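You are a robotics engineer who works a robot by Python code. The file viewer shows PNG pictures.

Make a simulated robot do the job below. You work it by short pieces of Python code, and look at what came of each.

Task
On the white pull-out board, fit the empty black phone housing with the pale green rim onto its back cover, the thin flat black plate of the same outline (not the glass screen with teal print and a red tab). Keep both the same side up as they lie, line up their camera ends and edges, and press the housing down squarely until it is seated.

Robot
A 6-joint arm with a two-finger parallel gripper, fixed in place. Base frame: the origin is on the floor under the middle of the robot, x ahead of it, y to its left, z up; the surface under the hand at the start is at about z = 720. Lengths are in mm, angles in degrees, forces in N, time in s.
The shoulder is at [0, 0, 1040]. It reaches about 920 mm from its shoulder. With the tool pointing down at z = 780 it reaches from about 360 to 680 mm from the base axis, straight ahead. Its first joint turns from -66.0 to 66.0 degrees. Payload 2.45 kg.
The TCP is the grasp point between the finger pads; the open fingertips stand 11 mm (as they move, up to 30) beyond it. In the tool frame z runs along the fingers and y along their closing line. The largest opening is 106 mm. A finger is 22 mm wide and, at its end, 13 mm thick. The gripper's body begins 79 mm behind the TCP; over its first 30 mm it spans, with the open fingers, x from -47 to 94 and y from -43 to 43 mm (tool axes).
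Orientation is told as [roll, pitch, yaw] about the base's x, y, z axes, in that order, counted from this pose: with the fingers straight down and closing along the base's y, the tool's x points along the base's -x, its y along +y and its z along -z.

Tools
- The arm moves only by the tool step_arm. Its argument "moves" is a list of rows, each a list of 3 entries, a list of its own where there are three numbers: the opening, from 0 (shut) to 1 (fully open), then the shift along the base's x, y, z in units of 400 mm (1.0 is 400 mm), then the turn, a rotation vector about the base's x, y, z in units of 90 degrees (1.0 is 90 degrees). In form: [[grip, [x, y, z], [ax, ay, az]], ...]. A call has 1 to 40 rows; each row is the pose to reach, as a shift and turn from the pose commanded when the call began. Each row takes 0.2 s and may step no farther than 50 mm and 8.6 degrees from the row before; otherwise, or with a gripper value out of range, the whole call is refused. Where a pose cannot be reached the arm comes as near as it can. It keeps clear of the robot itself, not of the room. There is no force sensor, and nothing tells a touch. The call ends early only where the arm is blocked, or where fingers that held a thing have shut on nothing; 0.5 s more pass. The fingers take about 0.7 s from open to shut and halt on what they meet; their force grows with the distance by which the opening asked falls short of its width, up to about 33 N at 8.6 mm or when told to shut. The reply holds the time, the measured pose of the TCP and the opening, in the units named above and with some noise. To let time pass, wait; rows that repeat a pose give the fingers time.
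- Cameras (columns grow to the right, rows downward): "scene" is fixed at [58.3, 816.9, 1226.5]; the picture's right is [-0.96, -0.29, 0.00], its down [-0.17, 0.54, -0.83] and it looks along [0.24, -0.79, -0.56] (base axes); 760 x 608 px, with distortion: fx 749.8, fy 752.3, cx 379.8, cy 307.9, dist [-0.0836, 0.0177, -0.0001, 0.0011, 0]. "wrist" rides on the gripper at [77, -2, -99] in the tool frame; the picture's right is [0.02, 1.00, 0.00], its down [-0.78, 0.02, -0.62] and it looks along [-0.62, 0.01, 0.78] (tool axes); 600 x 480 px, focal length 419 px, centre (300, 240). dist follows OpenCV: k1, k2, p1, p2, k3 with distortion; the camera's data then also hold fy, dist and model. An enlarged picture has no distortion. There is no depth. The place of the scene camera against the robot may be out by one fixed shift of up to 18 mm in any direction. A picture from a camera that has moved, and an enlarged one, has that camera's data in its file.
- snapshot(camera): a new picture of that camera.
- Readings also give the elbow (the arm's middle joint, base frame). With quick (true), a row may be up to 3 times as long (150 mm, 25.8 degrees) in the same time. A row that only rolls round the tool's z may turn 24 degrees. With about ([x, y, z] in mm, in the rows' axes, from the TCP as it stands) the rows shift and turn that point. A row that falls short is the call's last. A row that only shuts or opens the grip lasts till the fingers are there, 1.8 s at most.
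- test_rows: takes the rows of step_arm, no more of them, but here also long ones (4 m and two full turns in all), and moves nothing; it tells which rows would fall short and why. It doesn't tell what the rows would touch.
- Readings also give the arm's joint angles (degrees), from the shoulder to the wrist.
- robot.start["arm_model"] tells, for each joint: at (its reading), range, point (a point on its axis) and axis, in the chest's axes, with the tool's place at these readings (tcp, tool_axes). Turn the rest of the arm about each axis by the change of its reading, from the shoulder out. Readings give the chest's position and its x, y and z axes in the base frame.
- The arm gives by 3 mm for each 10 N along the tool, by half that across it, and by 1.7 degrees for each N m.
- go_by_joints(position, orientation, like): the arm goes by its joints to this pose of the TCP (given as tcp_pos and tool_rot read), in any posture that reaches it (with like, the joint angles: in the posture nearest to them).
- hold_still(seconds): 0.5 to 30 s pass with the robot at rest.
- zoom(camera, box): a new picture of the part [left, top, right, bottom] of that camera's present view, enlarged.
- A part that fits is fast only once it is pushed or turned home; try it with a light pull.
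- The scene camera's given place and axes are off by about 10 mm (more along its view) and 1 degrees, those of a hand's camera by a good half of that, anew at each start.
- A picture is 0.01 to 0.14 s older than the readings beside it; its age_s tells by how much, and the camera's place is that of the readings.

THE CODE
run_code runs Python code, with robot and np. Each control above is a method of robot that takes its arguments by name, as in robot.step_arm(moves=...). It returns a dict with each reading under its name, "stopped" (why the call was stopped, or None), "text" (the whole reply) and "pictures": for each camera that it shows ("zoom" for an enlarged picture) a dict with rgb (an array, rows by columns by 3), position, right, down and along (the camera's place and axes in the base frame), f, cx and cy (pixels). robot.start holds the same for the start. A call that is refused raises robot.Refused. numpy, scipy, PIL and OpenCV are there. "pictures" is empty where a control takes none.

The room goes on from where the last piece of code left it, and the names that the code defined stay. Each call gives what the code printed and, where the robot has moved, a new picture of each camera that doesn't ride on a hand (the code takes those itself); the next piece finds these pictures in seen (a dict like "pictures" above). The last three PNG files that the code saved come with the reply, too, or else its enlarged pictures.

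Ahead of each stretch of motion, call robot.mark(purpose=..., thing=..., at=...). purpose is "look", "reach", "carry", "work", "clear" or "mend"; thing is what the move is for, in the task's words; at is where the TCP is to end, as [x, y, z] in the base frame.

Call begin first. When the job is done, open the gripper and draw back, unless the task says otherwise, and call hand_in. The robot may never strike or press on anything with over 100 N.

Request:
begin()

```text
The code runs in /workdir/runs/start0.
time: 0.0
tcp_pos: [266.7, 234.5, 937.4]
tool_rot: [0.2, -0.1, 0.0]
opening: 106.0
joint angles: [-41.3, 6.7, 0.0, 130.6, 0.0, 89.9, 41.2]
elbow: [28.7, 21.6, 1350.6]
chest position: [-1.8, 1.0, 1040.7]
chest axes: [[1.0, 0.0004, 0.0], [-0.0004, 1.0, 0.0], [0.0, 0.0, 1.0]]
at 0 s; pictures: scene
```

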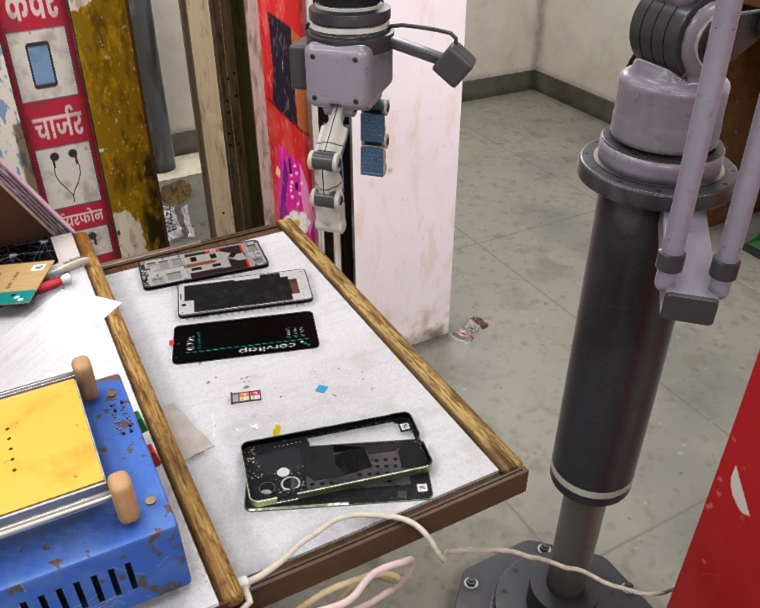

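```python
from PIL import Image
import json
print({k:v for k,v in robot.start.items() if k not in('pictures',)})
z=robot.zoom(camera="scene",box=[220,390,460,540])
print(z['text'])
Z0=z['pictures']['zoom']
print({k:v for k,v in Z0.items() if k!='rgb'}, Z0['rgb'].shape)
Image.fromarray(Z0['rgb']).save('z0.png')
w=robot.snapshot(camera="wrist")
W0=w['pictures']['wrist']
print({k:v for k,v in W0.items() if k!='rgb'})
Image.fromarray(W0['rgb']).save('w0.png')
S0=robot.start['pictures']['scene']
print({k:v for k,v in S0.items() if k!='rgb'})
```

```text
{'stopped': None, 'text': 'time: 0.0\ntcp_pos: [266.7, 234.5, 937.4]\ntool_rot: [0.2, -0.1, 0.0]\nopening: 106.0\njoint angles: [-41.3, 6.7, 0.0, 130.6, 0.0, 89.9, 41.2]\nelbow: [28.7, 21.6, 1350.6]\nchest position: [-1.8, 1.0, 1040.7]\nchest axes: [[1.0, 0.0004, 0.0], [-0.0004, 1.0, 0.0], [0.0, 0.0, 1.0]]', 'time': 0.0, 'tcp_pos': [266.7, 234.5, 937.4], 'tool_rot': [0.2, -0.1, 0.0], 'opening': 106.0, 'joint angles': [-41.3, 6.7, 0.0, 130.6, 0.0, 89.9, 41.2], 'elbow': [28.7, 21.6, 1350.6], 'chest position': [-1.8, 1.0, 1040.7], 'chest axes': [[1.0, 0.0004, 0.0], [-0.0004, 1.0, 0.0], [0.0, 0.0, 1.0]], 'arm_model': {'at': [-41.26, 6.75, 0.0, 130.57, -0.02, 89.89, 41.24], 'range': [[-64.0, 64.0], [-52.0, 84.0], [0.0, 0.0], [28.0, 167.0], [-164.0, 164.0], [-115.0, 115.0], [-172.0, 172.0]], 'point': [[0.0, 0.0, -115.0], [0.0, 0.0, 0.0], [8.3, 7.3, 93.0], [27.6, 24.2, 309.8], [192.0, 168.4, 122.5], [267.2, 234.4, 122.5], [267.3, 234.4, 58.5]], 'axis': [[0.0, 0.0, -1.0], [0.0, 0.0, 0.0], [0.0, 0.0, 0.0], [0.0, 0.0, 0.0], [0.7518, 0.6594, 0.0], [-0.6594, 0.7518, -0.0003], [0.0017, 0.0011, -1.0]], 'slides': [False, False, False, False, False, False, False], 'tcp': [267.6, 234.6, -103.5], 'tool_axes': [[-1.0, -0.0003, -0.0017], [-0.0003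, 1.0, 0.0011], [0.0017, 0.0011, -1.0]]}}
3.13 times; it has an f, cx and cy of its own
{'position': array([  58.3,  816.9, 1226.5]), 'right': array([-0.9555, -0.295 ,  0.    ]), 'down': array([-0.1661,  0.538 , -0.8264]), 'along': array([ 0.2438, -0.7896, -0.5631]), 'f': 2347.5, 'cx': 506.8, 'cy': -191.5, 'age_s': 0.044} (607, 760, 3)
{'position': array([ 190.8,  231.4, 1034.9]), 'right': array([-2.220e-02,  9.998e-01, -5.000e-04]), 'down': array([0.7824, 0.0177, 0.6225]), 'along': array([ 0.6225,  0.0134, -0.7826]), 'f': 419.0, 'cx': 300.0, 'cy': 240.0, 'age_s': 0.025}
{'position': array([  58.3,  816.9, 1226.5]), 'right': array([-0.9555, -0.295 ,  0.    ]), 'down': array([-0.1661,  0.538 , -0.8264]), 'along': array([ 0.2438, -0.7896, -0.5631]), 'f': 749.8, 'cx': 379.8, 'cy': 307.9, 'fy': 752.3, 'dist': array([-0.0836,  0.0177, -0.0001,  0.0011,  0.    ]), 'model': 'radial', 'age_s': 0.044}
at 0 s; pictures: z0.png, w0.png
```

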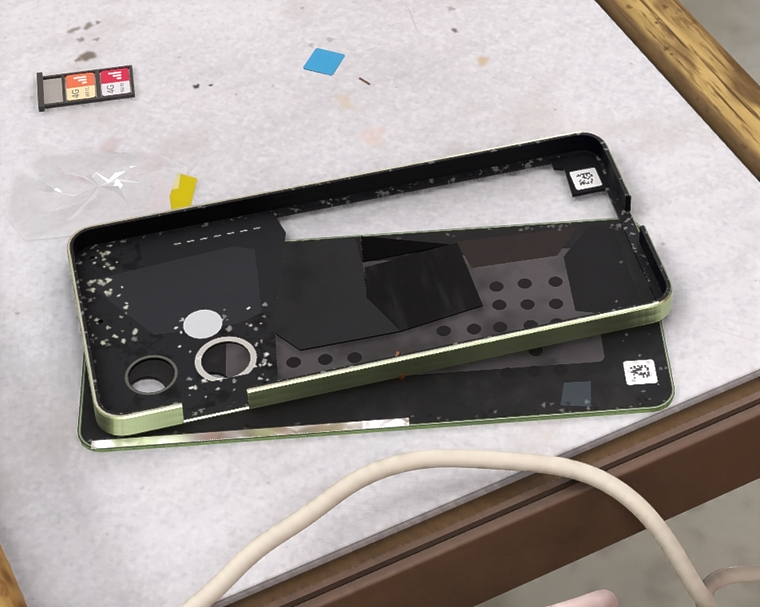

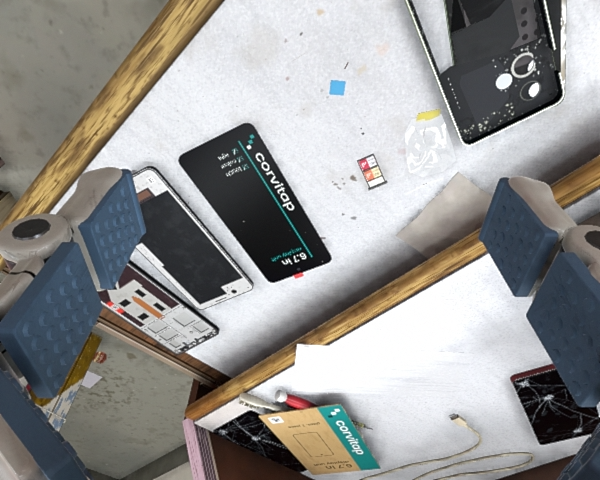

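```python
import cv2
def zoom(cam,box,name=None):
    z=robot.zoom(camera=cam,box=box); P=z['pictures']['zoom']
    if name: Image.fromarray(P['rgb']).save(name)
    print(z['text'],P['rgb'].shape)
    return P
Z1=zoom('scene',[232,420,352,516],'z1.png')
Z2=zoom('scene',[330,408,450,504+4],'z2.png')
Z3=zoom('wrist',[400,0,600,160],'z3.png')
```

```text
6.21 times; it has an f, cx and cy of its own (607, 760, 3)
6.02 times; it has an f, cx and cy of its own (607, 760, 3)
3.00 times; it has an f, cx and cy of its own (480, 600, 3)
at 0 s; pictures: z1.png, z2.png, z3.png
```

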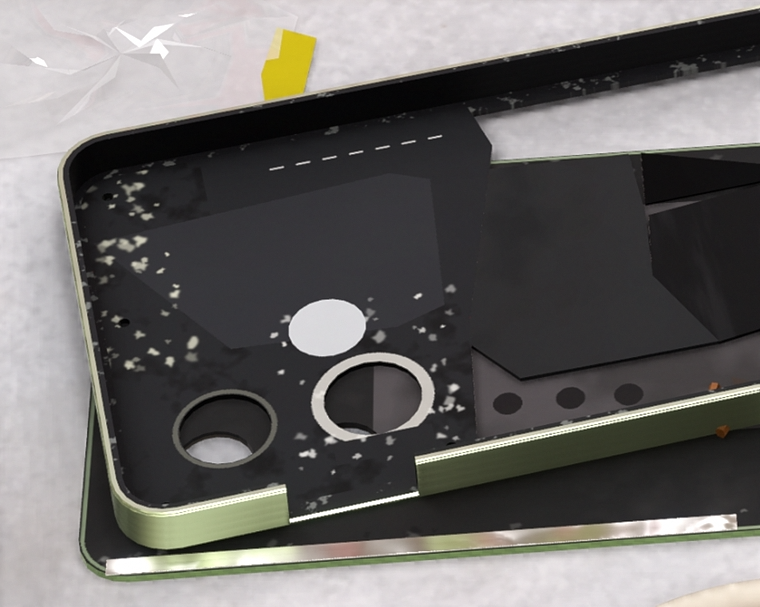

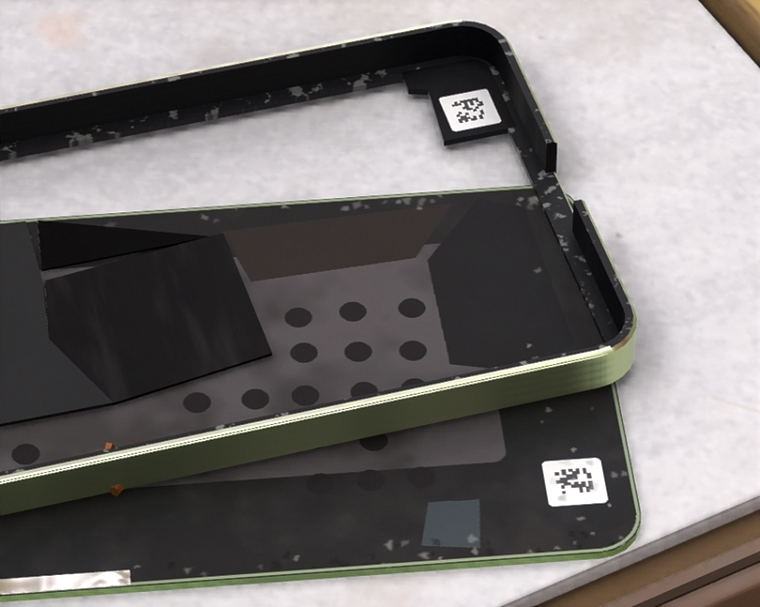

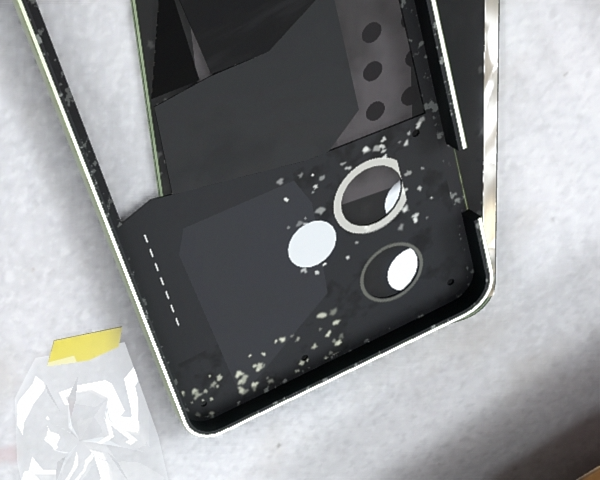

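```python
def ray(P,u,v):
    if 'dist' in P and P.get('dist') is not None:
        K=np.array([[P['f'],0,P['cx']],[0,P.get('fy',P['f']),P['cy']],[0,0,1]])
        x,y=cv2.undistortPoints(np.array([[[u,v]]],float),K,np.array(P['dist']))[0,0]
    else:
        x,y=(u-P['cx'])/P['f'],(v-P['cy'])/P['f']
    d=np.array(P['along'])+x*np.array(P['right'])+y*np.array(P['down'])
    return np.array(P['position'],float),d/np.linalg.norm(d)
def onz(P,u,v,z):
    o,d=ray(P,u,v); return o+d*(z-o[2])/d[2]
def proj(P,X):
    X=np.atleast_2d(X)-np.array(P['position'])
    x=X@P['right']/(X@P['along']); y=X@P['down']/(X@P['along'])
    if 'dist' in P and P.get('dist') is not None:
        k1,k2,p1,p2,k3=P['dist']; r2=x*x+y*y; c=1+k1*r2+k2*r2**2+k3*r2**3
        x,y=x*c+2*p1*x*y+p2*(r2+2*x*x), y*c+p1*(r2+2*y*y)+2*p2*x*y
    return np.stack([P['cx']+P['f']*x,P['cy']+P.get('fy',P['f'])*y],-1)
def tri(obs):
    A=np.zeros((3,3));b=np.zeros(3);R=[]
    for P,u,v in obs:
        o,d=ray(P,u,v);M=np.eye(3)-np.outer(d,d);A+=M;b+=M@o;R.append((o,M))
    X=np.linalg.solve(A,b)
    return X,[round(float(np.linalg.norm(M@(X-o))),2) for o,M in R]
def ortho(P,z,x0,x1,y0,y1,s=4):
    # picture: right = -y, up = +x
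    xs=np.arange(x1,x0,-1/s); ys=np.arange(y1,y0,-1/s)
    Y,X=np.meshgrid(ys,xs)
    uv=proj(P,np.stack([X.ravel(),Y.ravel(),np.full(X.size,z)],-1)).reshape(X.shape+(2,)).astype(np.float32)
    return cv2.remap(P['rgb'],uv[...,0],uv[...,1],cv2.INTER_CUBIC)
np.set_printoptions(precision=2,suppress=True)
print('blue',tri([(Z0,324,61),(W0,337.5,87.5)]))
print('white disc',tri([(Z1,327,327),(Z3,312,244)]))
print('ring',tri([(Z1,373,397),(Z3,369,195)]))
print('ring2',tri([(Z1,225,428),(Z3,391,272)]))
print('red tab',tri([(S0,171,343),(W0,299,274)]))
print('sim',tri([(Z0,99,84),(W0,371,169)]))
for n,(u,v) in dict(h1=(66,232),h2=(597,129),h3=(676,297),h4=(100,422)).items(): print(n,onz(Z0,u,v,730))
for n,(u,v) in dict(c1=(76,450),c2=(680,407),c3=(640,218),c4=(287,239)).items(): print(n,onz(Z0,u,v,721))
a=ortho(Z0,722,150,400,280,500,3); b=ortho(W0,722,150,400,280,500,3)
Image.fromarray(np.hstack([a,b])).save('o.png')
```

```text
blue (array([295.17, 261.65, 716.1 ]), [1.61, 1.61])
white disc (array([286.63, 384.22, 718.34]), [2.11, 2.11])
ring (array([275.02, 394.46, 717.84]), [2.04, 2.04])
ring2 (array([293.02, 406.29, 718.16]), [2.17, 2.17])
red tab (array([488.3 , 236.91, 715.31]), [1.46, 1.46])
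sim (array([361.83, 295.33, 717.66]), [2.3, 2.3])
h1 [332.46 372.71 730.  ]
h2 [193.76 282.53 730.  ]
h3 [153.11 344.82 730.  ]
h4 [291.53 435.88 730.  ]
c1 [297.78 439.86 721.  ]
c2 [143.85 376.46 721.  ]
c3 [173.09 307.66 721.  ]
c4 [272.49 347.71 721.  ]
at 0 s; pictures: o.png
```

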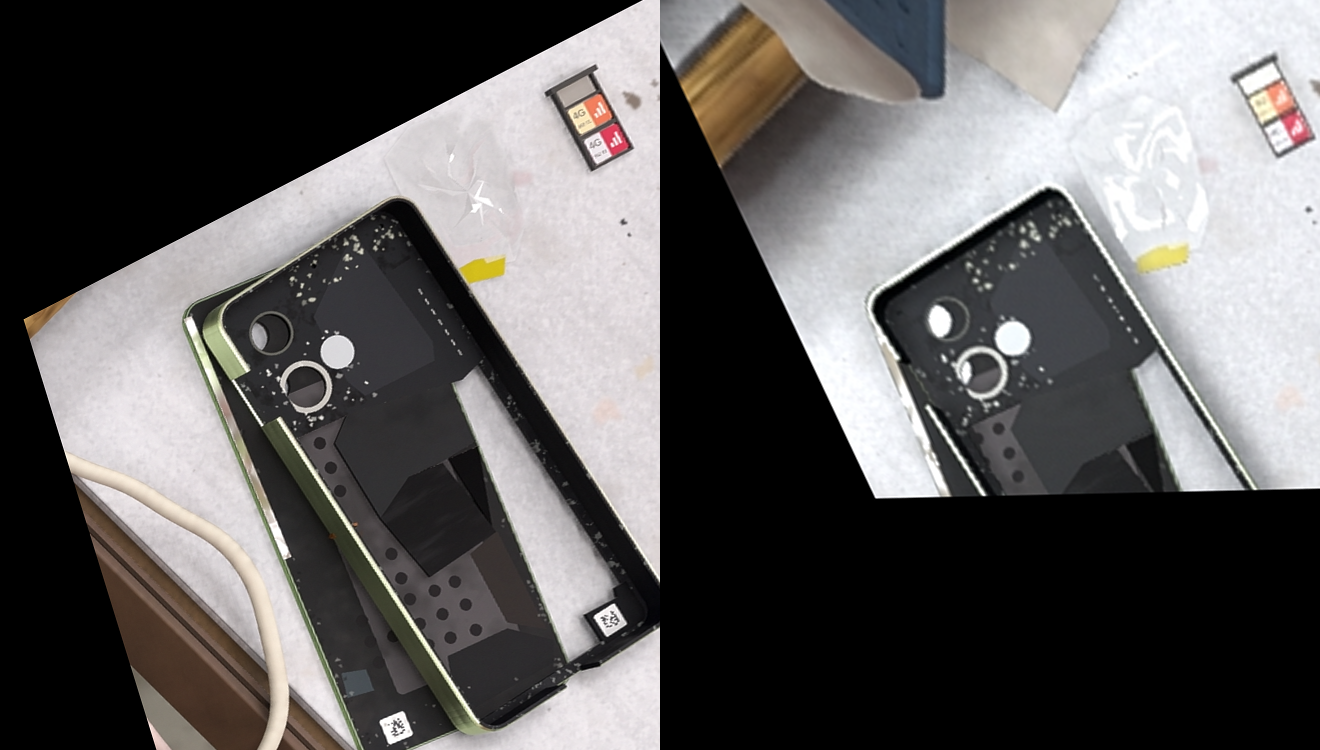

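```python
G0=zoom('scene',[280,110,440,238+6],'g0.png')
C0=zoom('scene',[220,440,540,608],'c0.png')
# keep detailed start pictures for calibration
WZ0=[robot.zoom(camera='wrist',box=[x,y,x+200,y+160])['pictures']['zoom'] for x in (0,200,400) for y in (0,160,320)]
SZ0=[robot.zoom(camera='scene',box=[x,y,x+150,y+120])['pictures']['zoom'] for x in (120,250,380) for y in (220,320,420)]
Image.fromarray(np.vstack([np.hstack([WZ0[i*3+j]['rgb'] for i in range(3)]) for j in range(3)])).save('wz0.png')
```

```text
4.49 times; it has an f, cx and cy of its own (607, 760, 3)
2.33 times; it has an f, cx and cy of its own (607, 760, 3)
at 0 s; pictures: g0.png, c0.png, wz0.png
```

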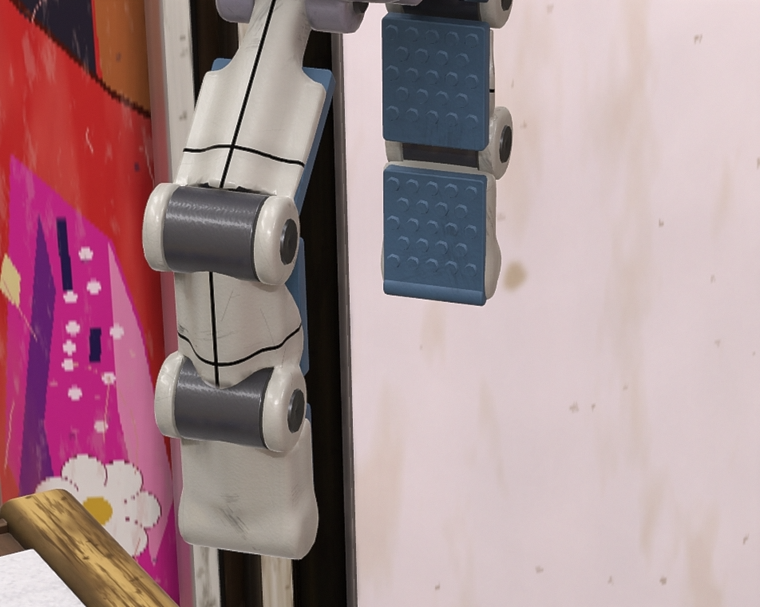

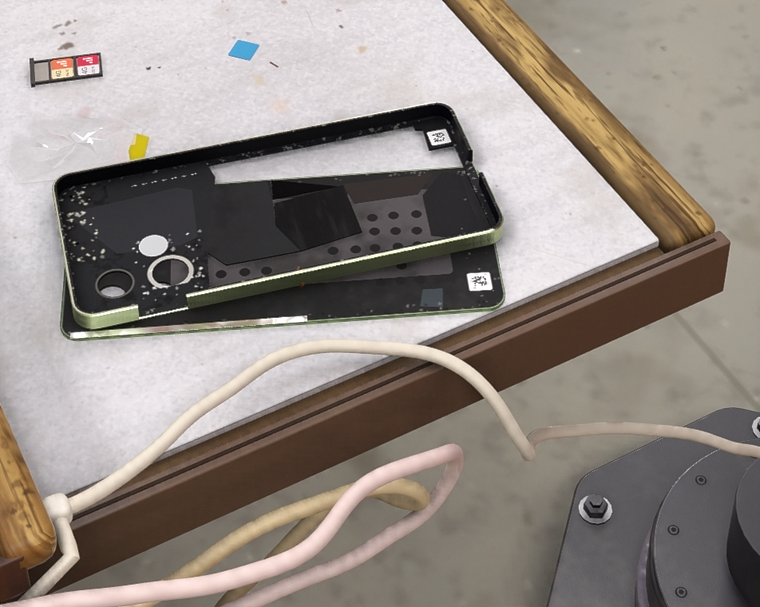

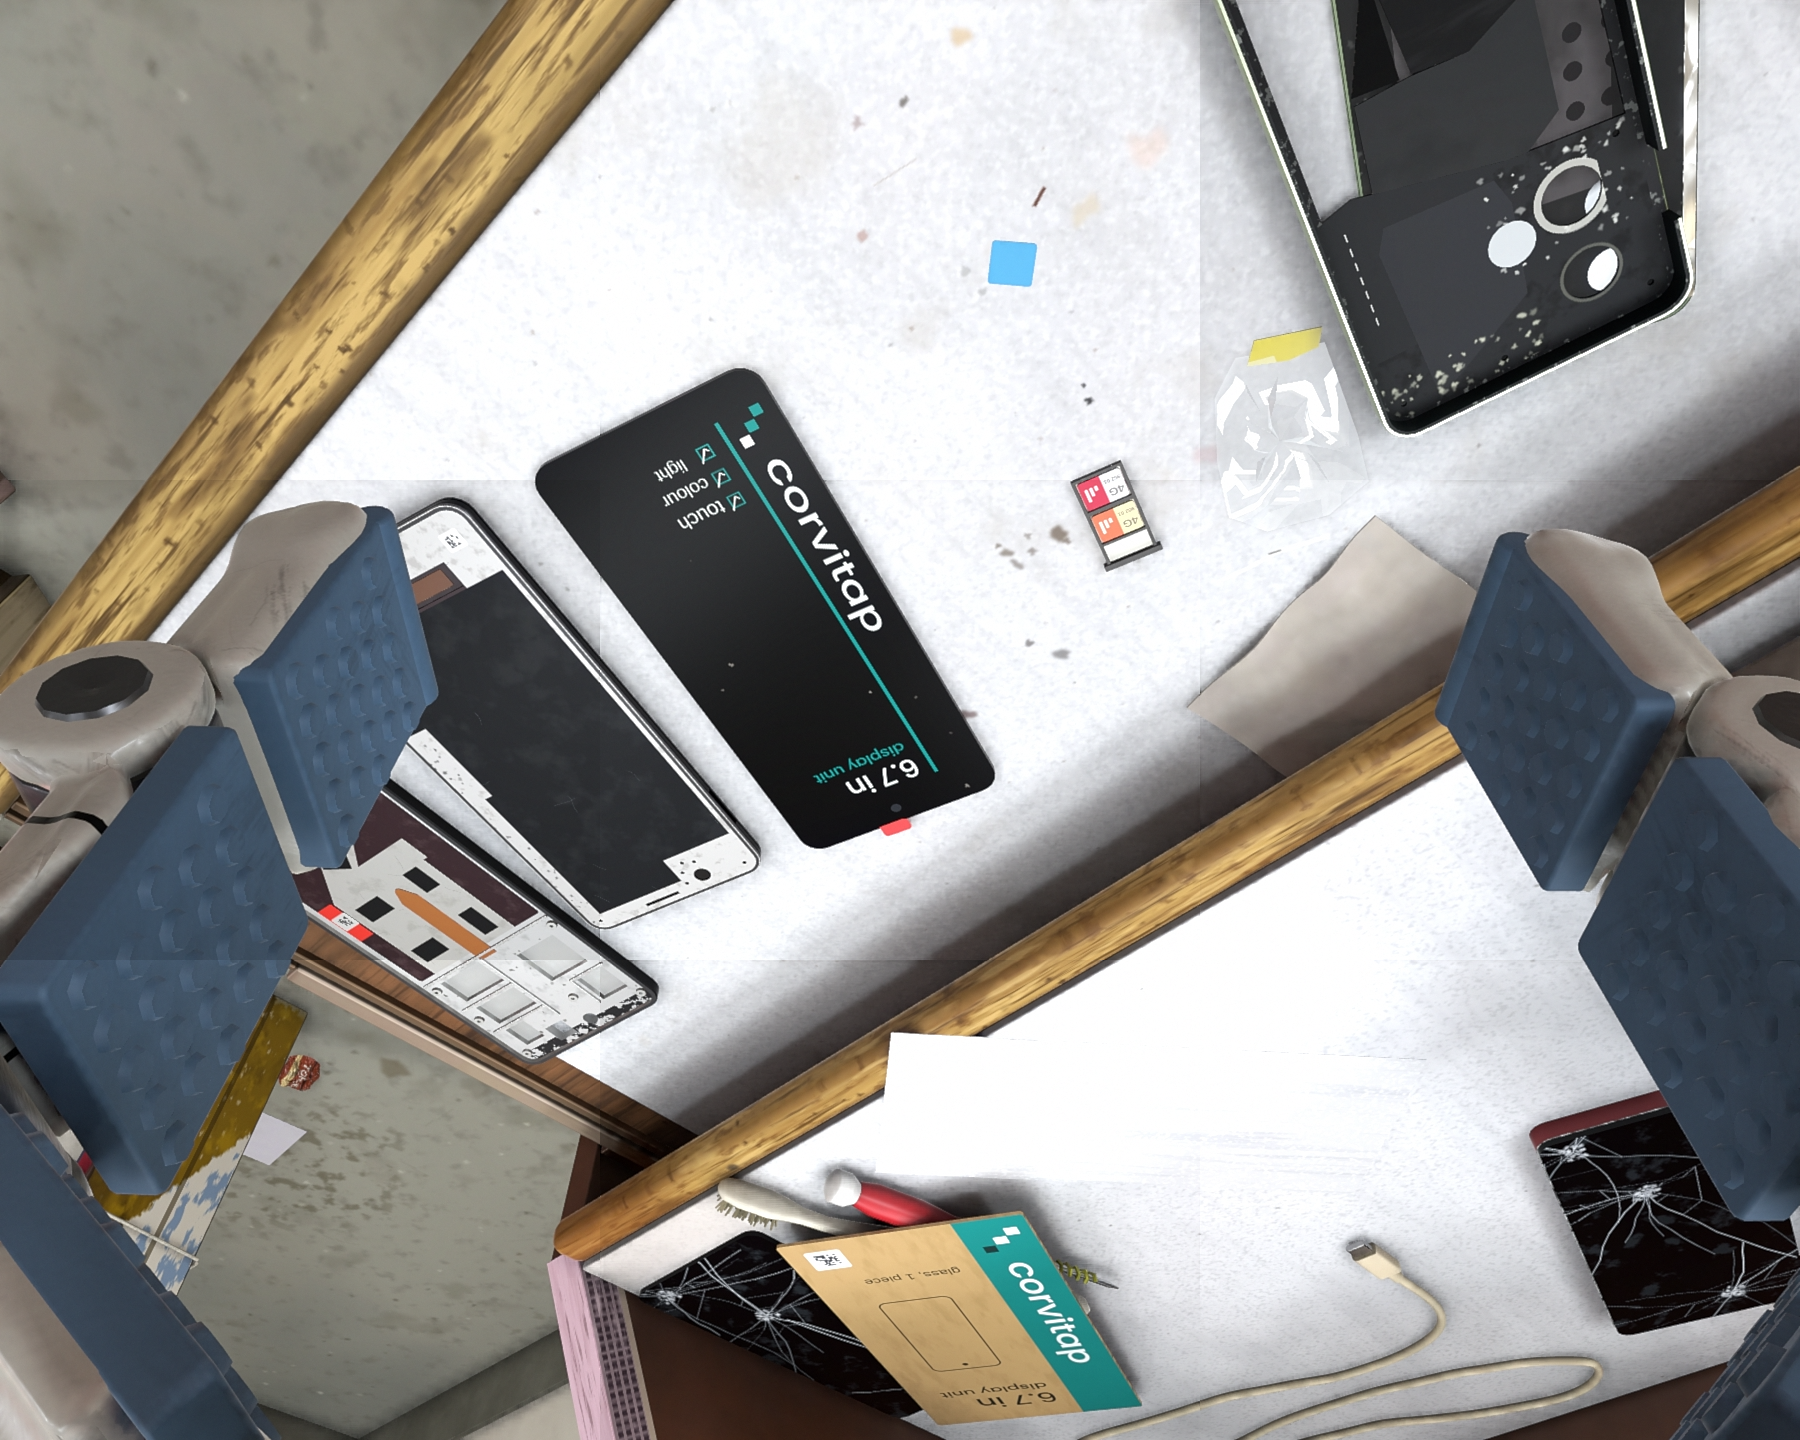

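```python
from scipy.spatial.transform import Rotation as Rot
R0=np.diag([-1.,1,-1])
def Rtool(rpy): return Rot.from_euler('xyz',rpy,degrees=True).as_matrix()@R0
def mosaic(cam,box,k):
    """undistorted virtual pinhole, k times; box in (undistorted) base pixels"""
    Wd,Hd,f,cx,cy=(600,480,419.,300.,240.) if cam=='wrist' else (760,608,750.,380.,308.)
    tw,th=Wd/k,Hd/k
    l,t,r,b=box
    nx=max(1,int(np.ceil((r-l-tw)/(tw*0.85)))+1); ny=max(1,int(np.ceil((b-t-th)/(th*0.85)))+1)
    Ww,Hh=int((r-l)*k),int((b-t)*k)
    V=dict(f=f*k,cx=(cx-l)*k,cy=(cy-t)*k)
    acc=np.zeros((Hh,Ww,3),np.float32); wt=np.zeros((Hh,Ww),np.float32); Ps=[]
    for x in np.linspace(l,max(l,r-tw),nx):
        for y in np.linspace(t,max(t,b-th),ny):
            x0,y0=int(round(x)),int(round(y))
            P=robot.zoom(camera=cam,box=[x0,y0,min(Wd,x0+int(round(tw))),min(Hd,y0+int(round(th)))])['pictures']['zoom']; Ps.append(P)
            s=V['f']/P['f']; M=np.array([[s,0,V['cx']-s*P['cx']],[0,s,V['cy']-s*P['cy']]])
            h,w=P['rgb'].shape[:2]
            ww=np.minimum.outer(np.minimum(np.arange(h),np.arange(h)[::-1]),np.minimum(np.arange(w),np.arange(w)[::-1])).astype(np.float32).clip(0,50)+.01
            a=cv2.warpAffine(P['rgb'].astype(np.float32),M,(Ww,Hh),flags=cv2.INTER_CUBIC,borderMode=cv2.BORDER_REPLICATE); m=cv2.warpAffine(ww,M,(Ww,Hh))
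            acc+=a*m[...,None]; wt+=m
    V['rgb']=(acc/np.maximum(wt,1e-6)[...,None]).clip(0,255).astype(np.uint8)
    for key in('position','right','down','along'): V[key]=np.mean([P[key] for P in Ps],0)
    V['spread']=np.std([P['position'] for P in Ps],0)
    return V
r=robot.snapshot(camera='wrist'); print(r.keys(), r['text'])
MW0=mosaic('wrist',[0,0,600,480],3); print(MW0['position'],MW0['spread'])
MS0=mosaic('scene',[120,200,540,560],4)
MP0=mosaic('scene',[225,395,455,530],6)
Image.fromarray(MP0['rgb']).save('mp0.png'); Image.fromarray(MS0['rgb']).save('ms0.png')
cmd=dict(p=np.array([266.7,234.5,937.4]),R=Rot.identity(),g=106.)
def rows_to(p,rpy,g,n=None,vmax=40,wmax=7,hold=0):
    dp=np.array(p,float)-cmd['p']; dR=(Rot.from_euler('xyz',rpy,degrees=True)*cmd['R'].inv()).as_rotvec(degrees=True)
    if n is None: n=max(2,int(np.ceil(1.5*max(np.linalg.norm(dp)/vmax,np.linalg.norm(dR)/wmax))))
    rows=[]
    for i in range(1,n+1):
        t=i/n; s=t*t*(3-2*t)
        rows.append([g/106.,list(dp*s/400),list(dR*s/90)])
    return rows+[rows[-1]]*hold
def go(p,rpy,g,**kw):
    r=robot.step_arm(moves=rows_to(p,rpy,g,**kw))
    cmd.update(p=np.array(p,float),R=Rot.from_euler('xyz',rpy,degrees=True),g=g)
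    print(r['stopped'],r['text']); return r
print(robot.test_rows(moves=rows_to([243,359,800],[0,0,33],96)+rows_to([243,359,740],[0,0,33],96)[-1:]+rows_to([235,374,730],[0,0,22],96)[-1:])['text'])
```

```text
dict_keys(['stopped', 'text', 'taken', 'pictures']) taken
[ 190.8  231.4 1034.9] [0. 0. 0.]
every row is in reach
at 0 s; pictures: scene, mp0.png, ms0.png
```

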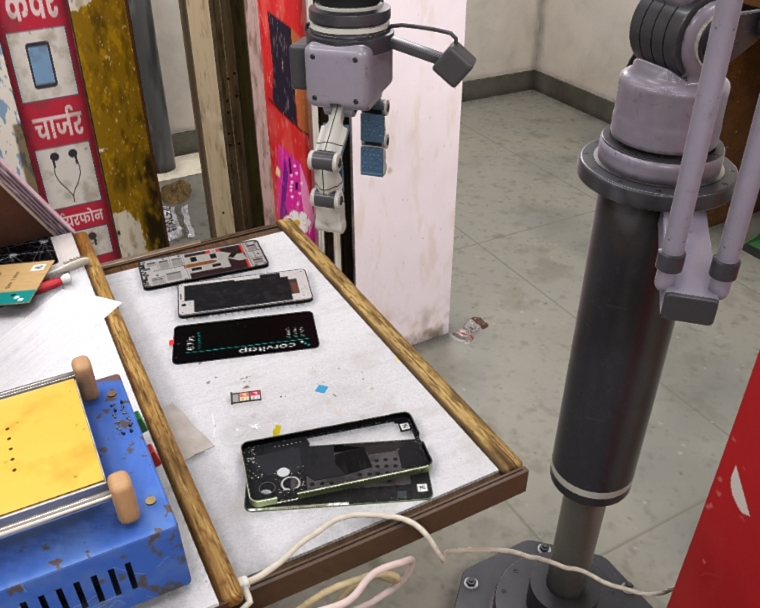

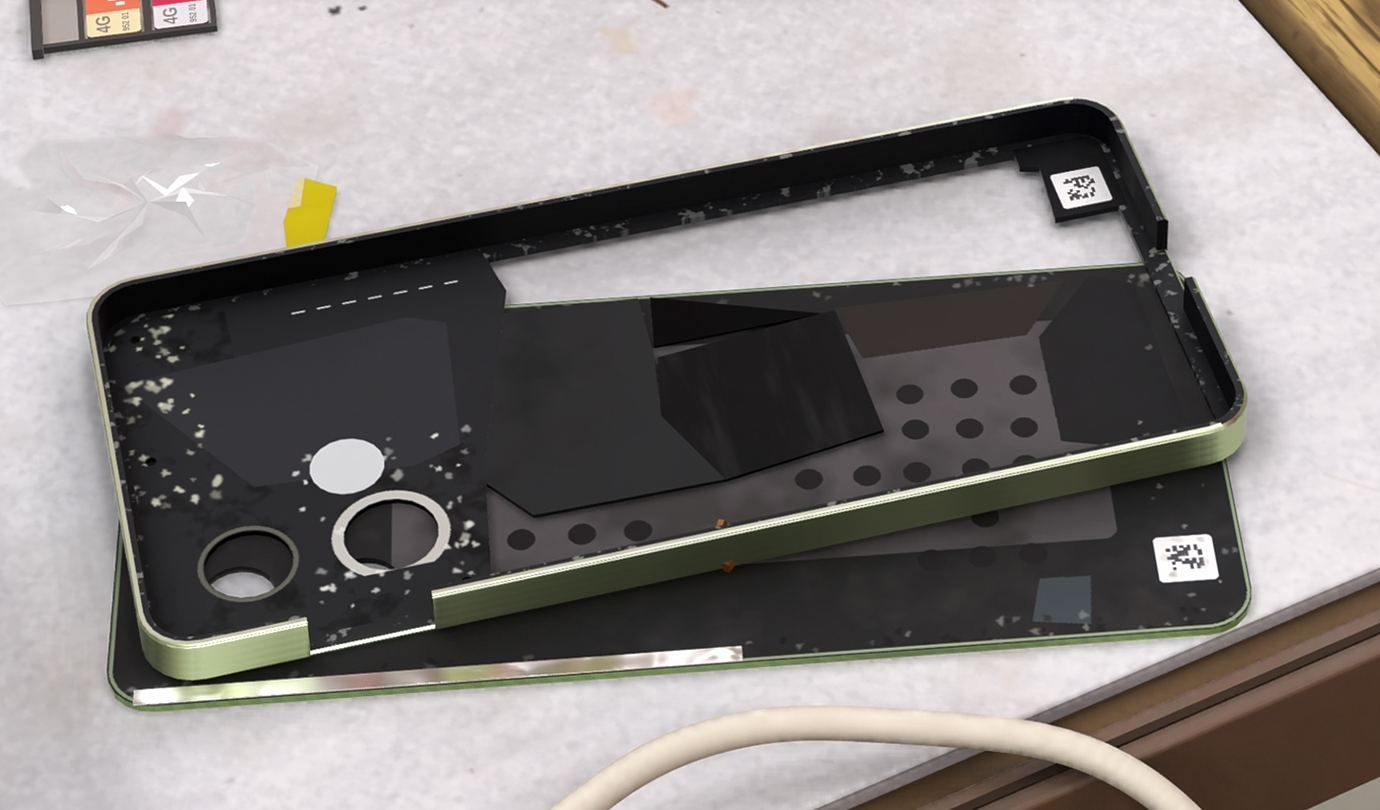

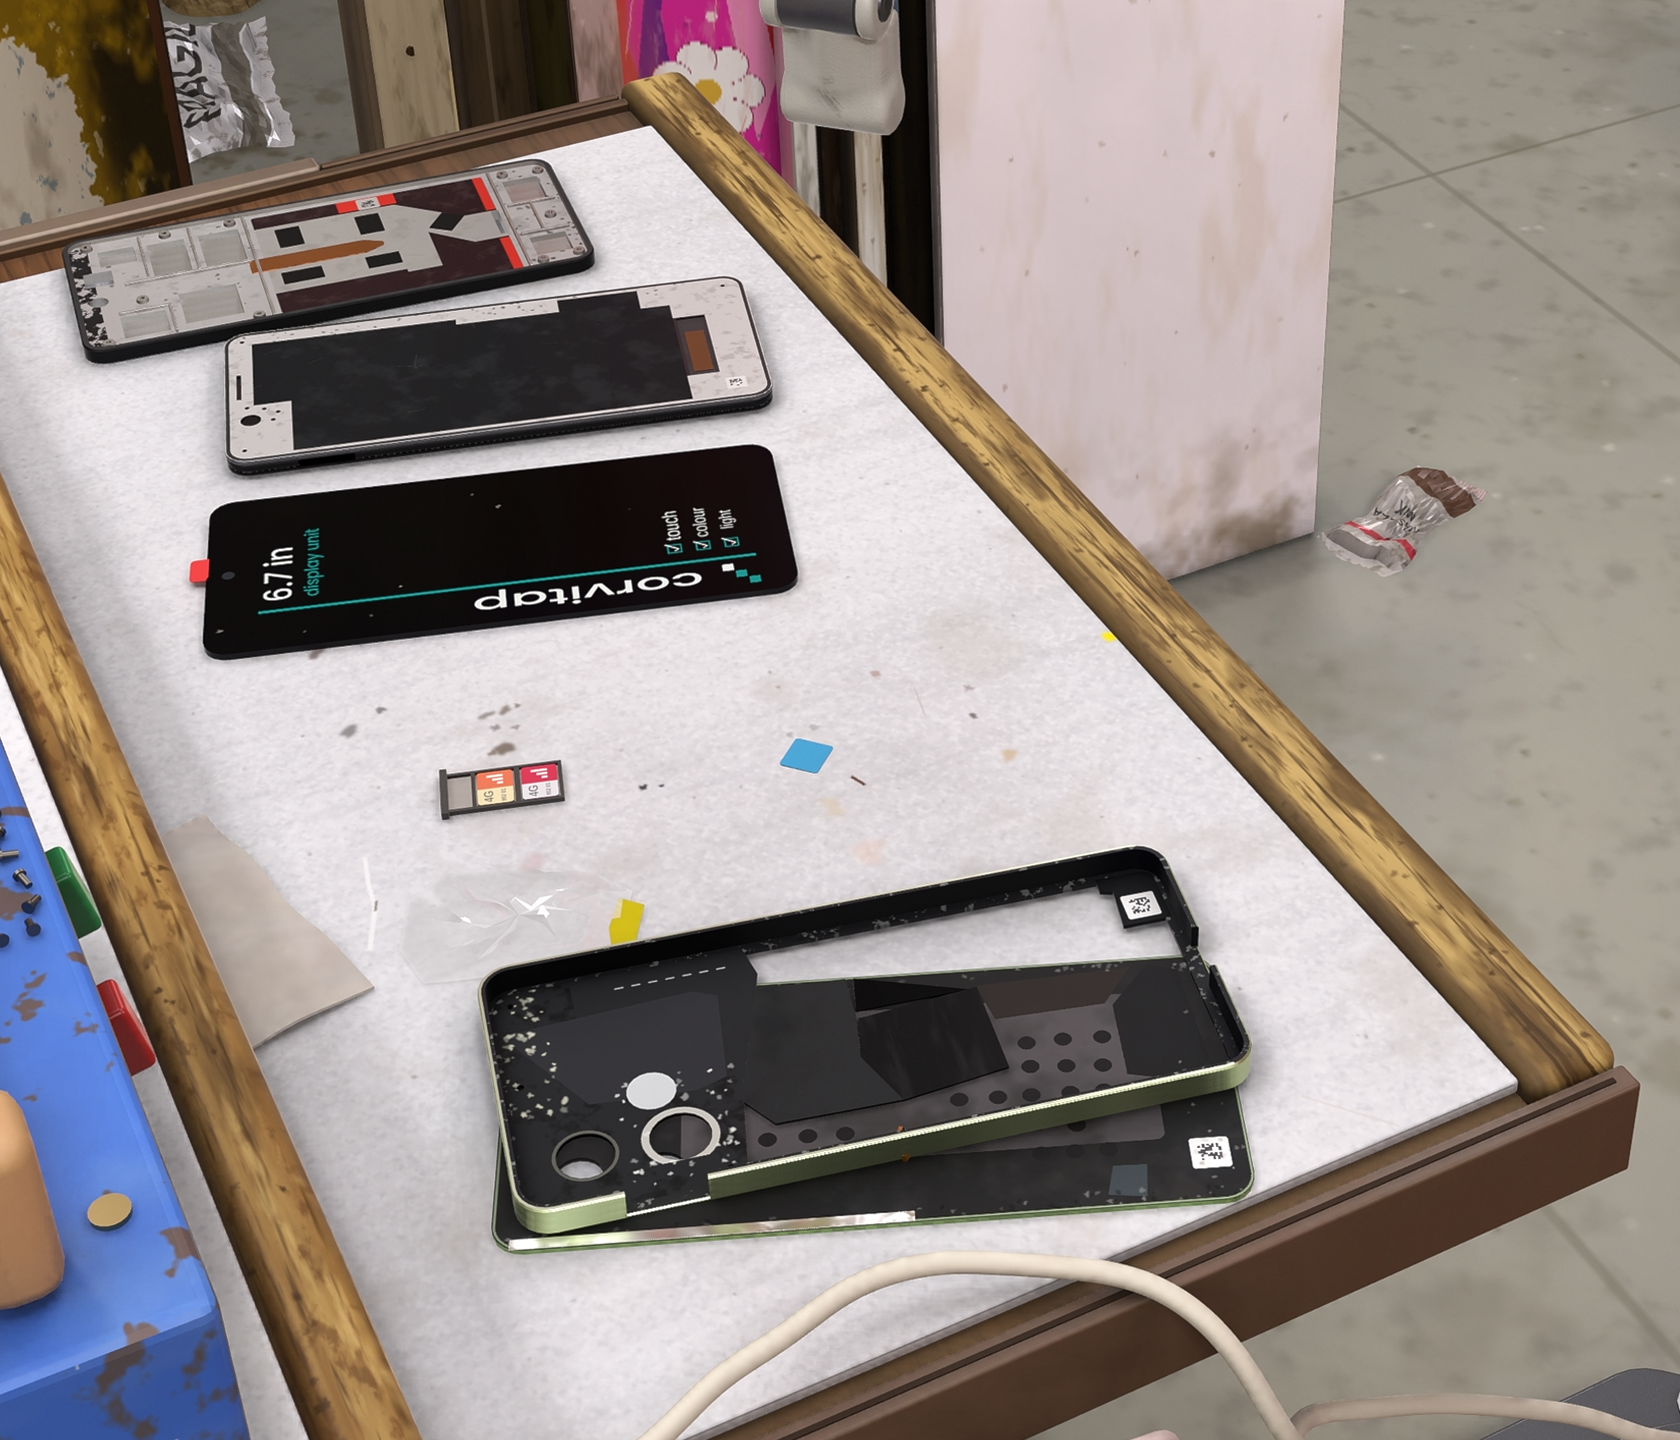

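```python
MG0=mosaic('scene',[270,0,490,250],5)
robot.mark(purpose="reach",thing="black phone housing with the pale green rim",at=[243,359,740])
r1=go([243,359,800],[0,0,33],94)
MW1=mosaic('wrist',[0,0,600,480],3)
MG1=mosaic('scene',[220,180,500,530],5)
Image.fromarray(MW1['rgb']).save('mw1.png'); Image.fromarray(MG1['rgb']).save('mg1.png')
```

```text
None time: 2.1
tcp_pos: [243.2, 358.2, 796.9]
tool_rot: [0.1, -0.2, 33.2]
opening: 94.1
joint angles: [-56.0, 39.8, 0.0, 152.7, 0.1, 89.7, 22.8]
elbow: [112.5, 166.7, 1280.3]
joints allow a turn about the tool's z of: [150.0, -190.0]
chest position: [-1.8, 1.0, 1040.7]
chest axes: [[1.0, 0.0, 0.0], [0.0, 1.0, 0.0], [0.0, 0.0, 1.0]]
at 2 s; pictures: scene, mw1.png, mg1.png
```

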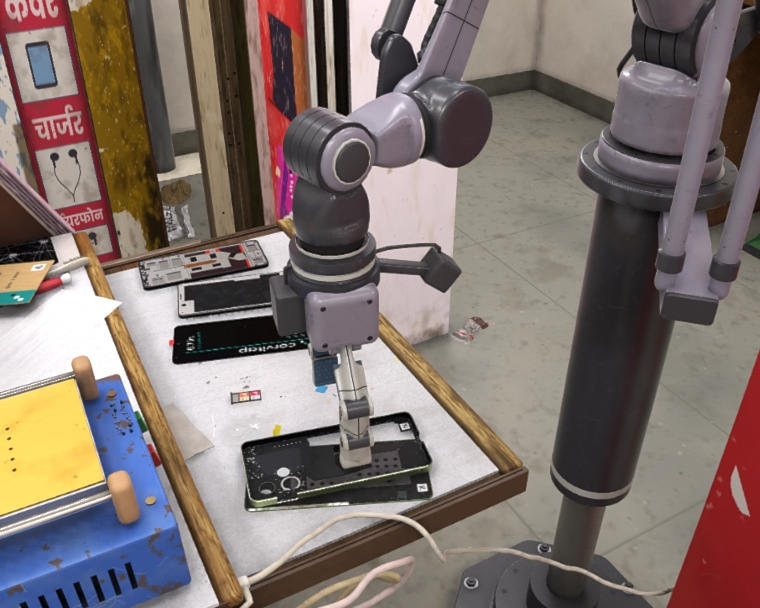

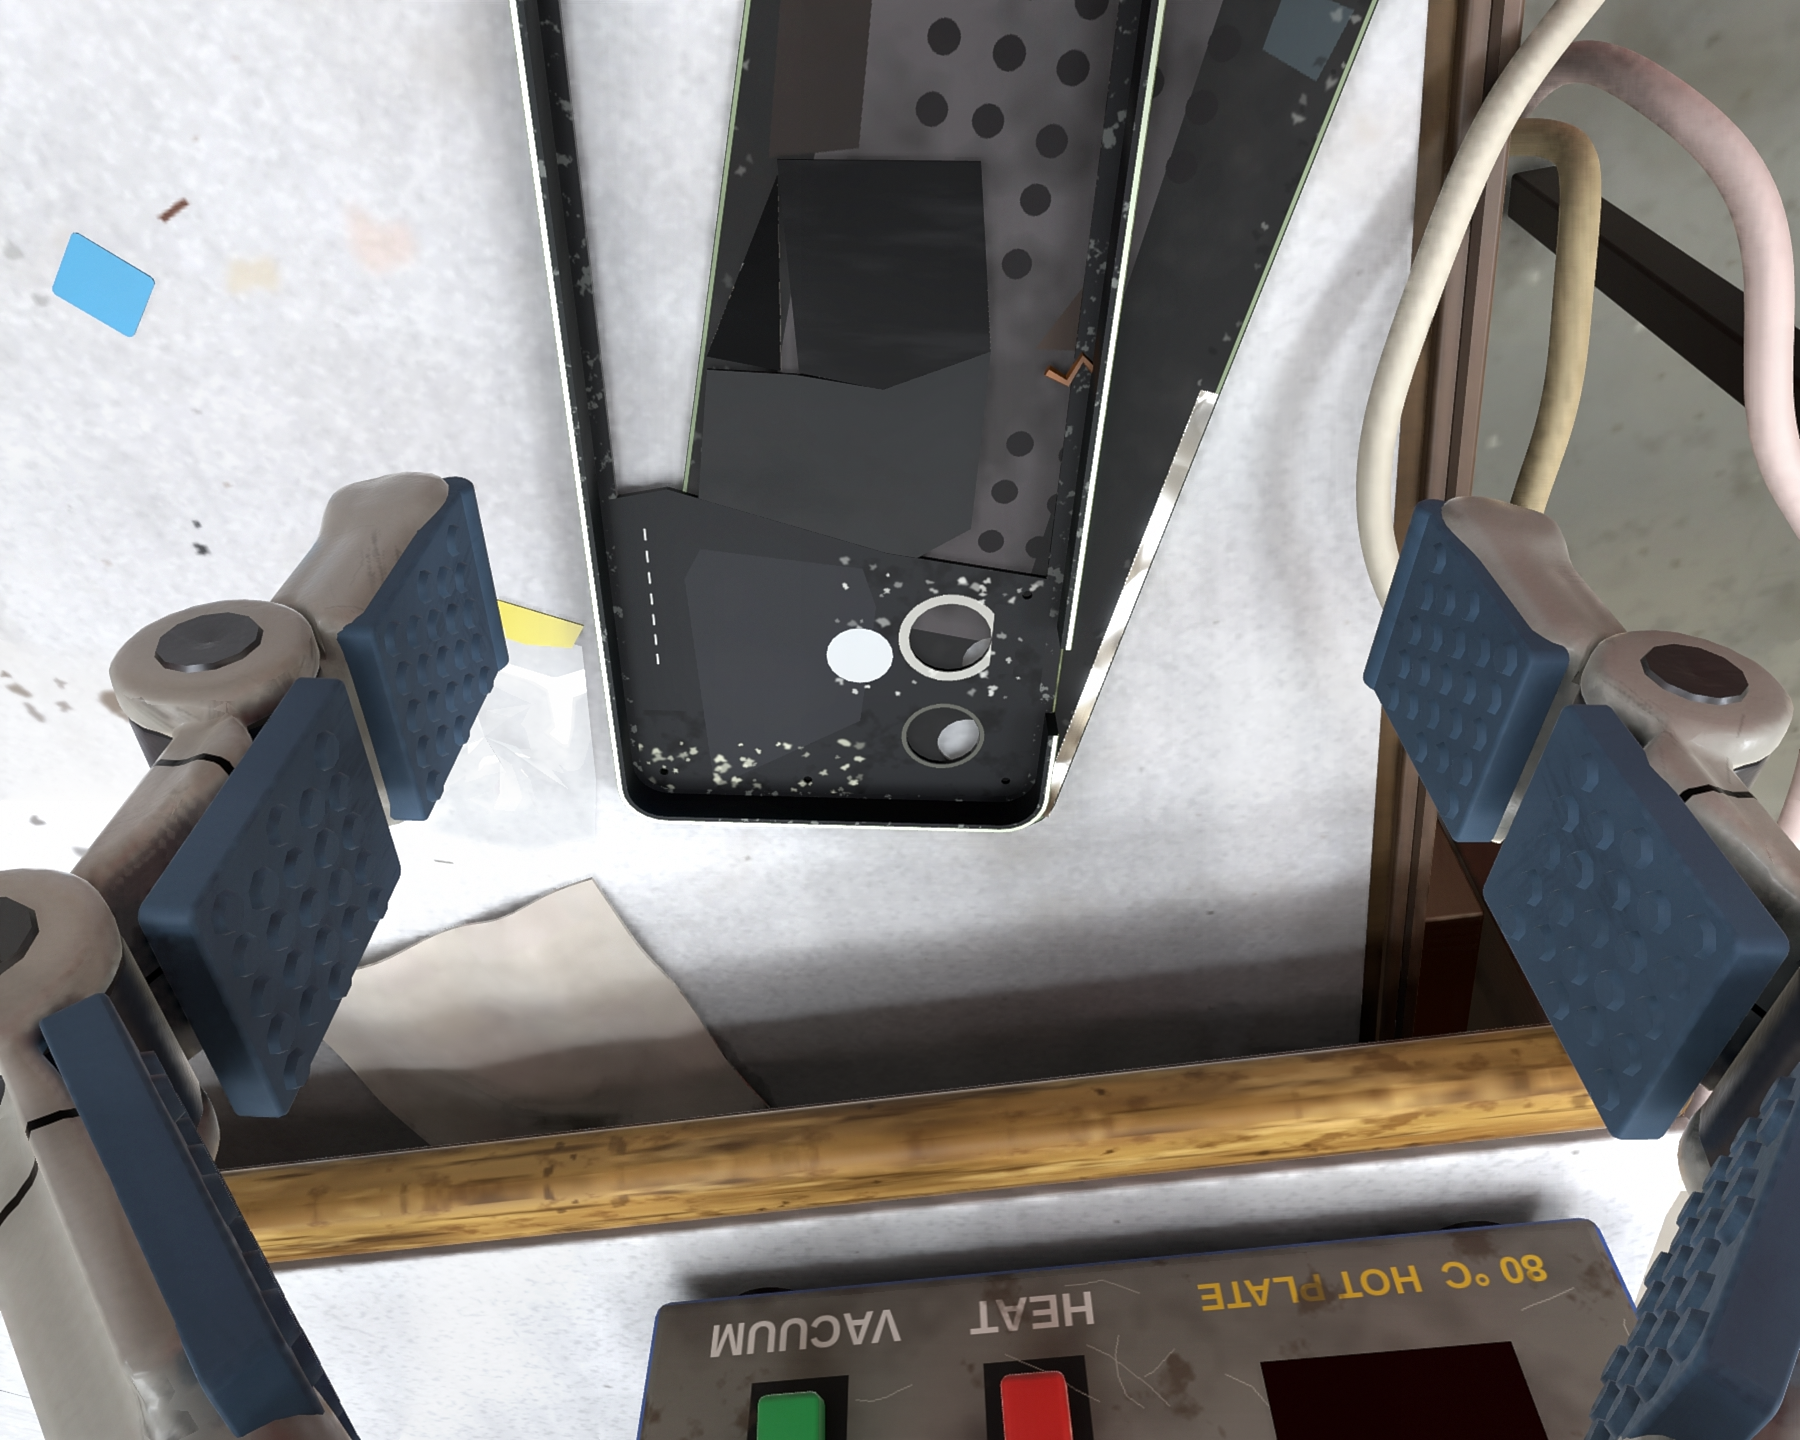

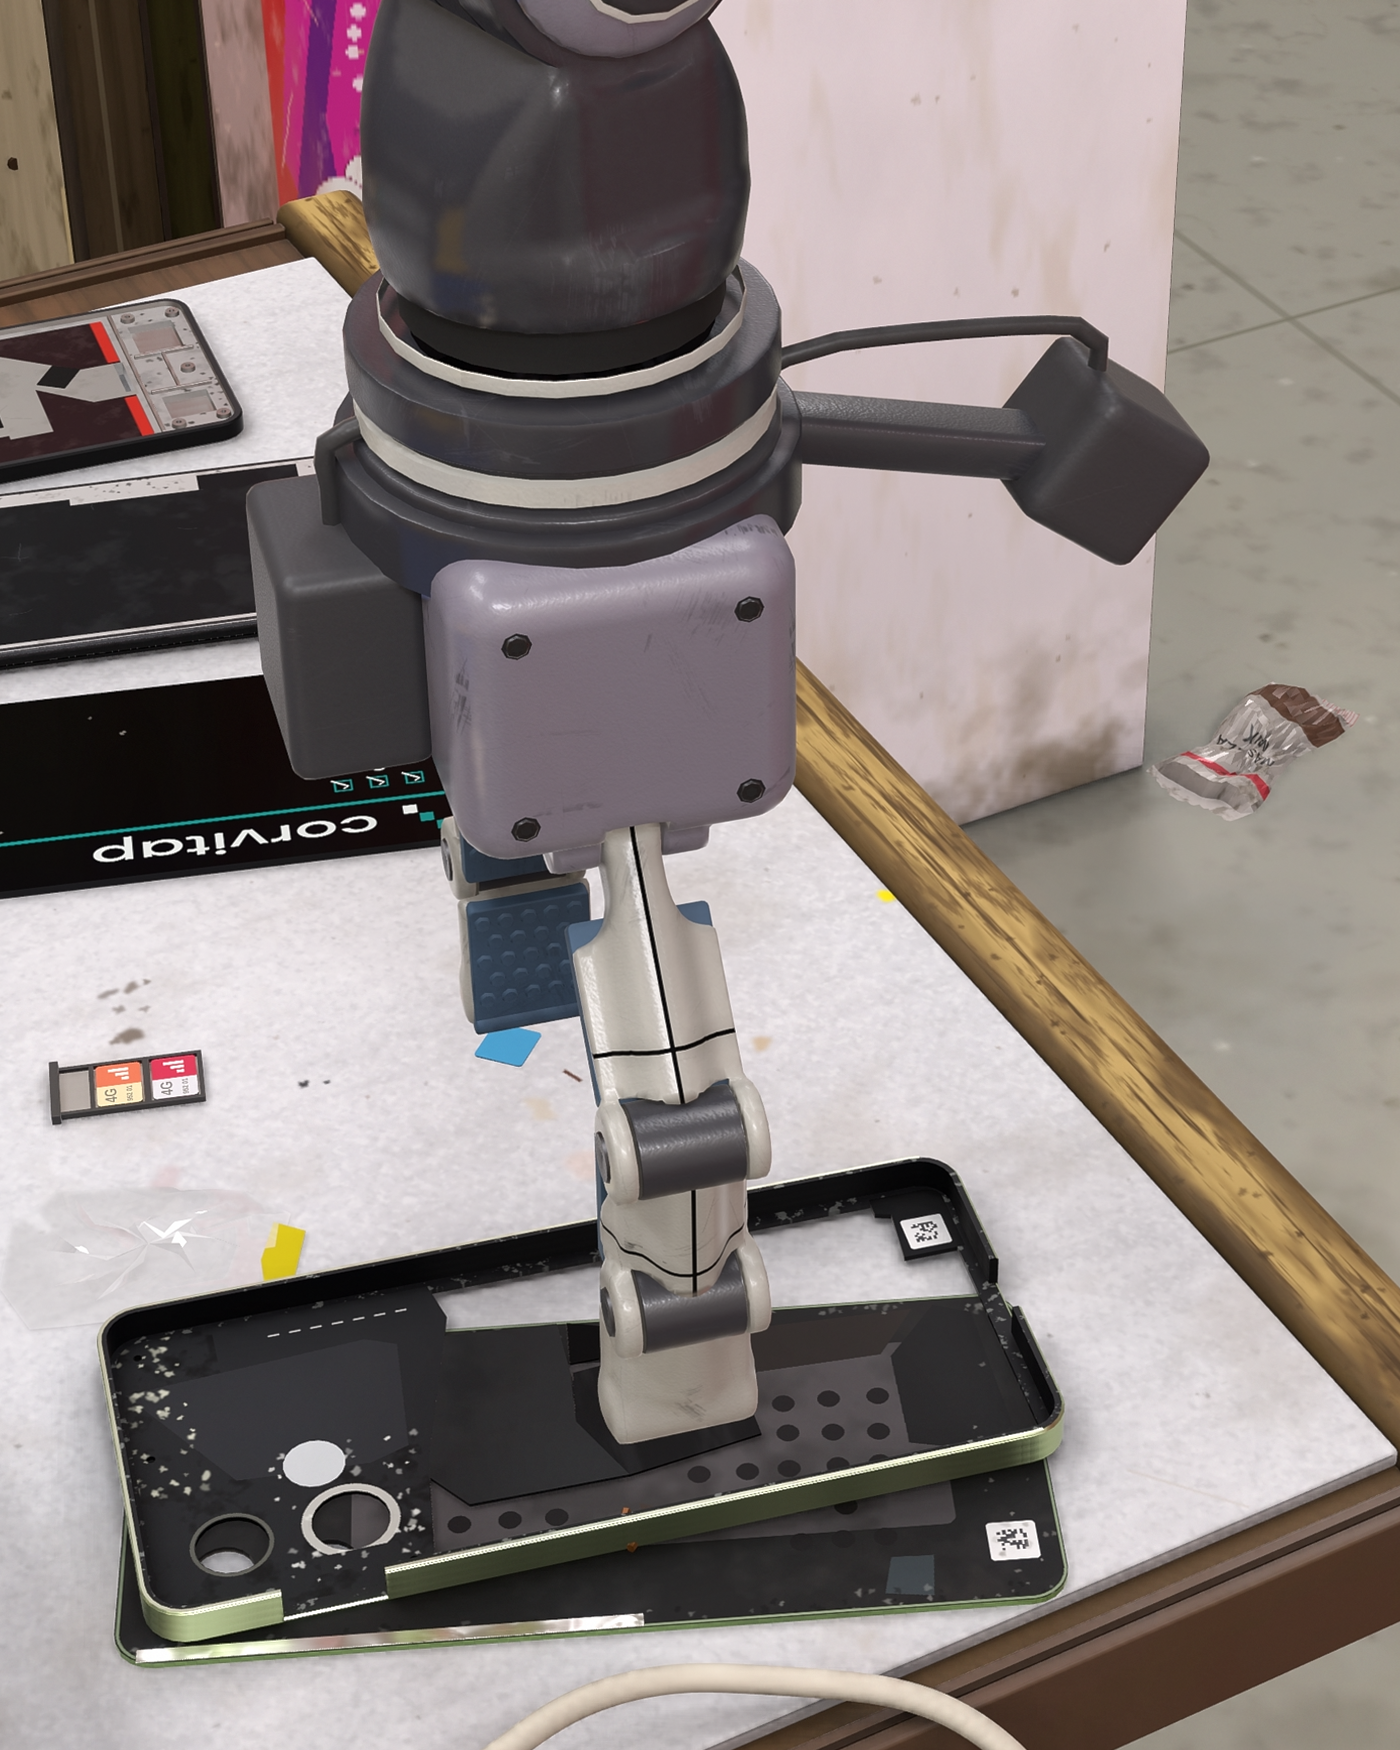

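```python
Image.fromarray(MG0['rgb']).save('mg0.png')
def crop(P,u,v,h=60,s=4):
    M=np.array([[s,0,-(u-h)*s],[0,s,-(v-h)*s]],float)
    im=cv2.warpAffine(P['rgb'],M,(2*h*s,2*h*s),flags=cv2.INTER_CUBIC)
    for t in range(-h,h+1,10):
        L=14 if t%50==0 else 6
        cv2.line(im,((t+h)*s,0),((t+h)*s,L),(255,0,0),1); cv2.line(im,(0,(t+h)*s),(L,(t+h)*s),(255,0,0),1)
    cv2.drawMarker(im,(h*s,h*s),(255,0,0),cv2.MARKER_CROSS,12,1)
    cv2.putText(im,f"{u:.0f},{v:.0f}",(20,30),0,.6,(255,255,0),2)
    return im
def grid(ims,n): 
    while len(ims)%n: ims.append(np.zeros_like(ims[0]))
    return np.vstack([np.hstack(ims[i:i+n]) for i in range(0,len(ims),n)])
Image.fromarray(grid([crop(MW0,390,512),crop(MW0,437,695),crop(MW0,1498,537),crop(MW0,1437,716),crop(MW1,470,482),crop(MW1,508,665),crop(MW1,1418,503),crop(MW1,1364,682)],4)).save('c.png')
a=ortho(MS0,718,170,420,220,460,2.5); b=ortho(MW0,718,170,420,220,460,2.5); c=ortho(MW1,718,170,420,220,460,2.5)
Image.fromarray(np.hstack([a,b,c])).save('o.png')
for r,M in((robot.start,MW0),(r1,MW1)):
    Rt=Rtool(r['tool_rot']); print(Rt.T@(M['position']-r['tcp_pos']), np.round(Rt.T@np.array([M['right'],M['down'],M['along']]).T,4).tolist())
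print(tri([(MW0,1012.5,263),(MW1,103.5,284.5)]),tri([(MW0,1512,244),(MW1,859.5,655.5)]))
```

```text
[ 75.73  -2.76 -97.64] [[0.0222, -0.7835, -0.6211], [0.9998, 0.0199, 0.0107], [0.004, -0.6211, 0.7837]]
[ 77.98  -0.44 -98.27] [[0.0212, -0.7834, -0.6211], [0.9998, 0.0168, 0.0131], [0.0002, -0.6212, 0.7836]]
(array([293.24, 259.93, 721.09]), [2.42, 2.42]) (array([288.38, 383.38, 716.93]), [1.96, 1.96])
at 2 s; pictures: mg0.png, c.png, o.png
```

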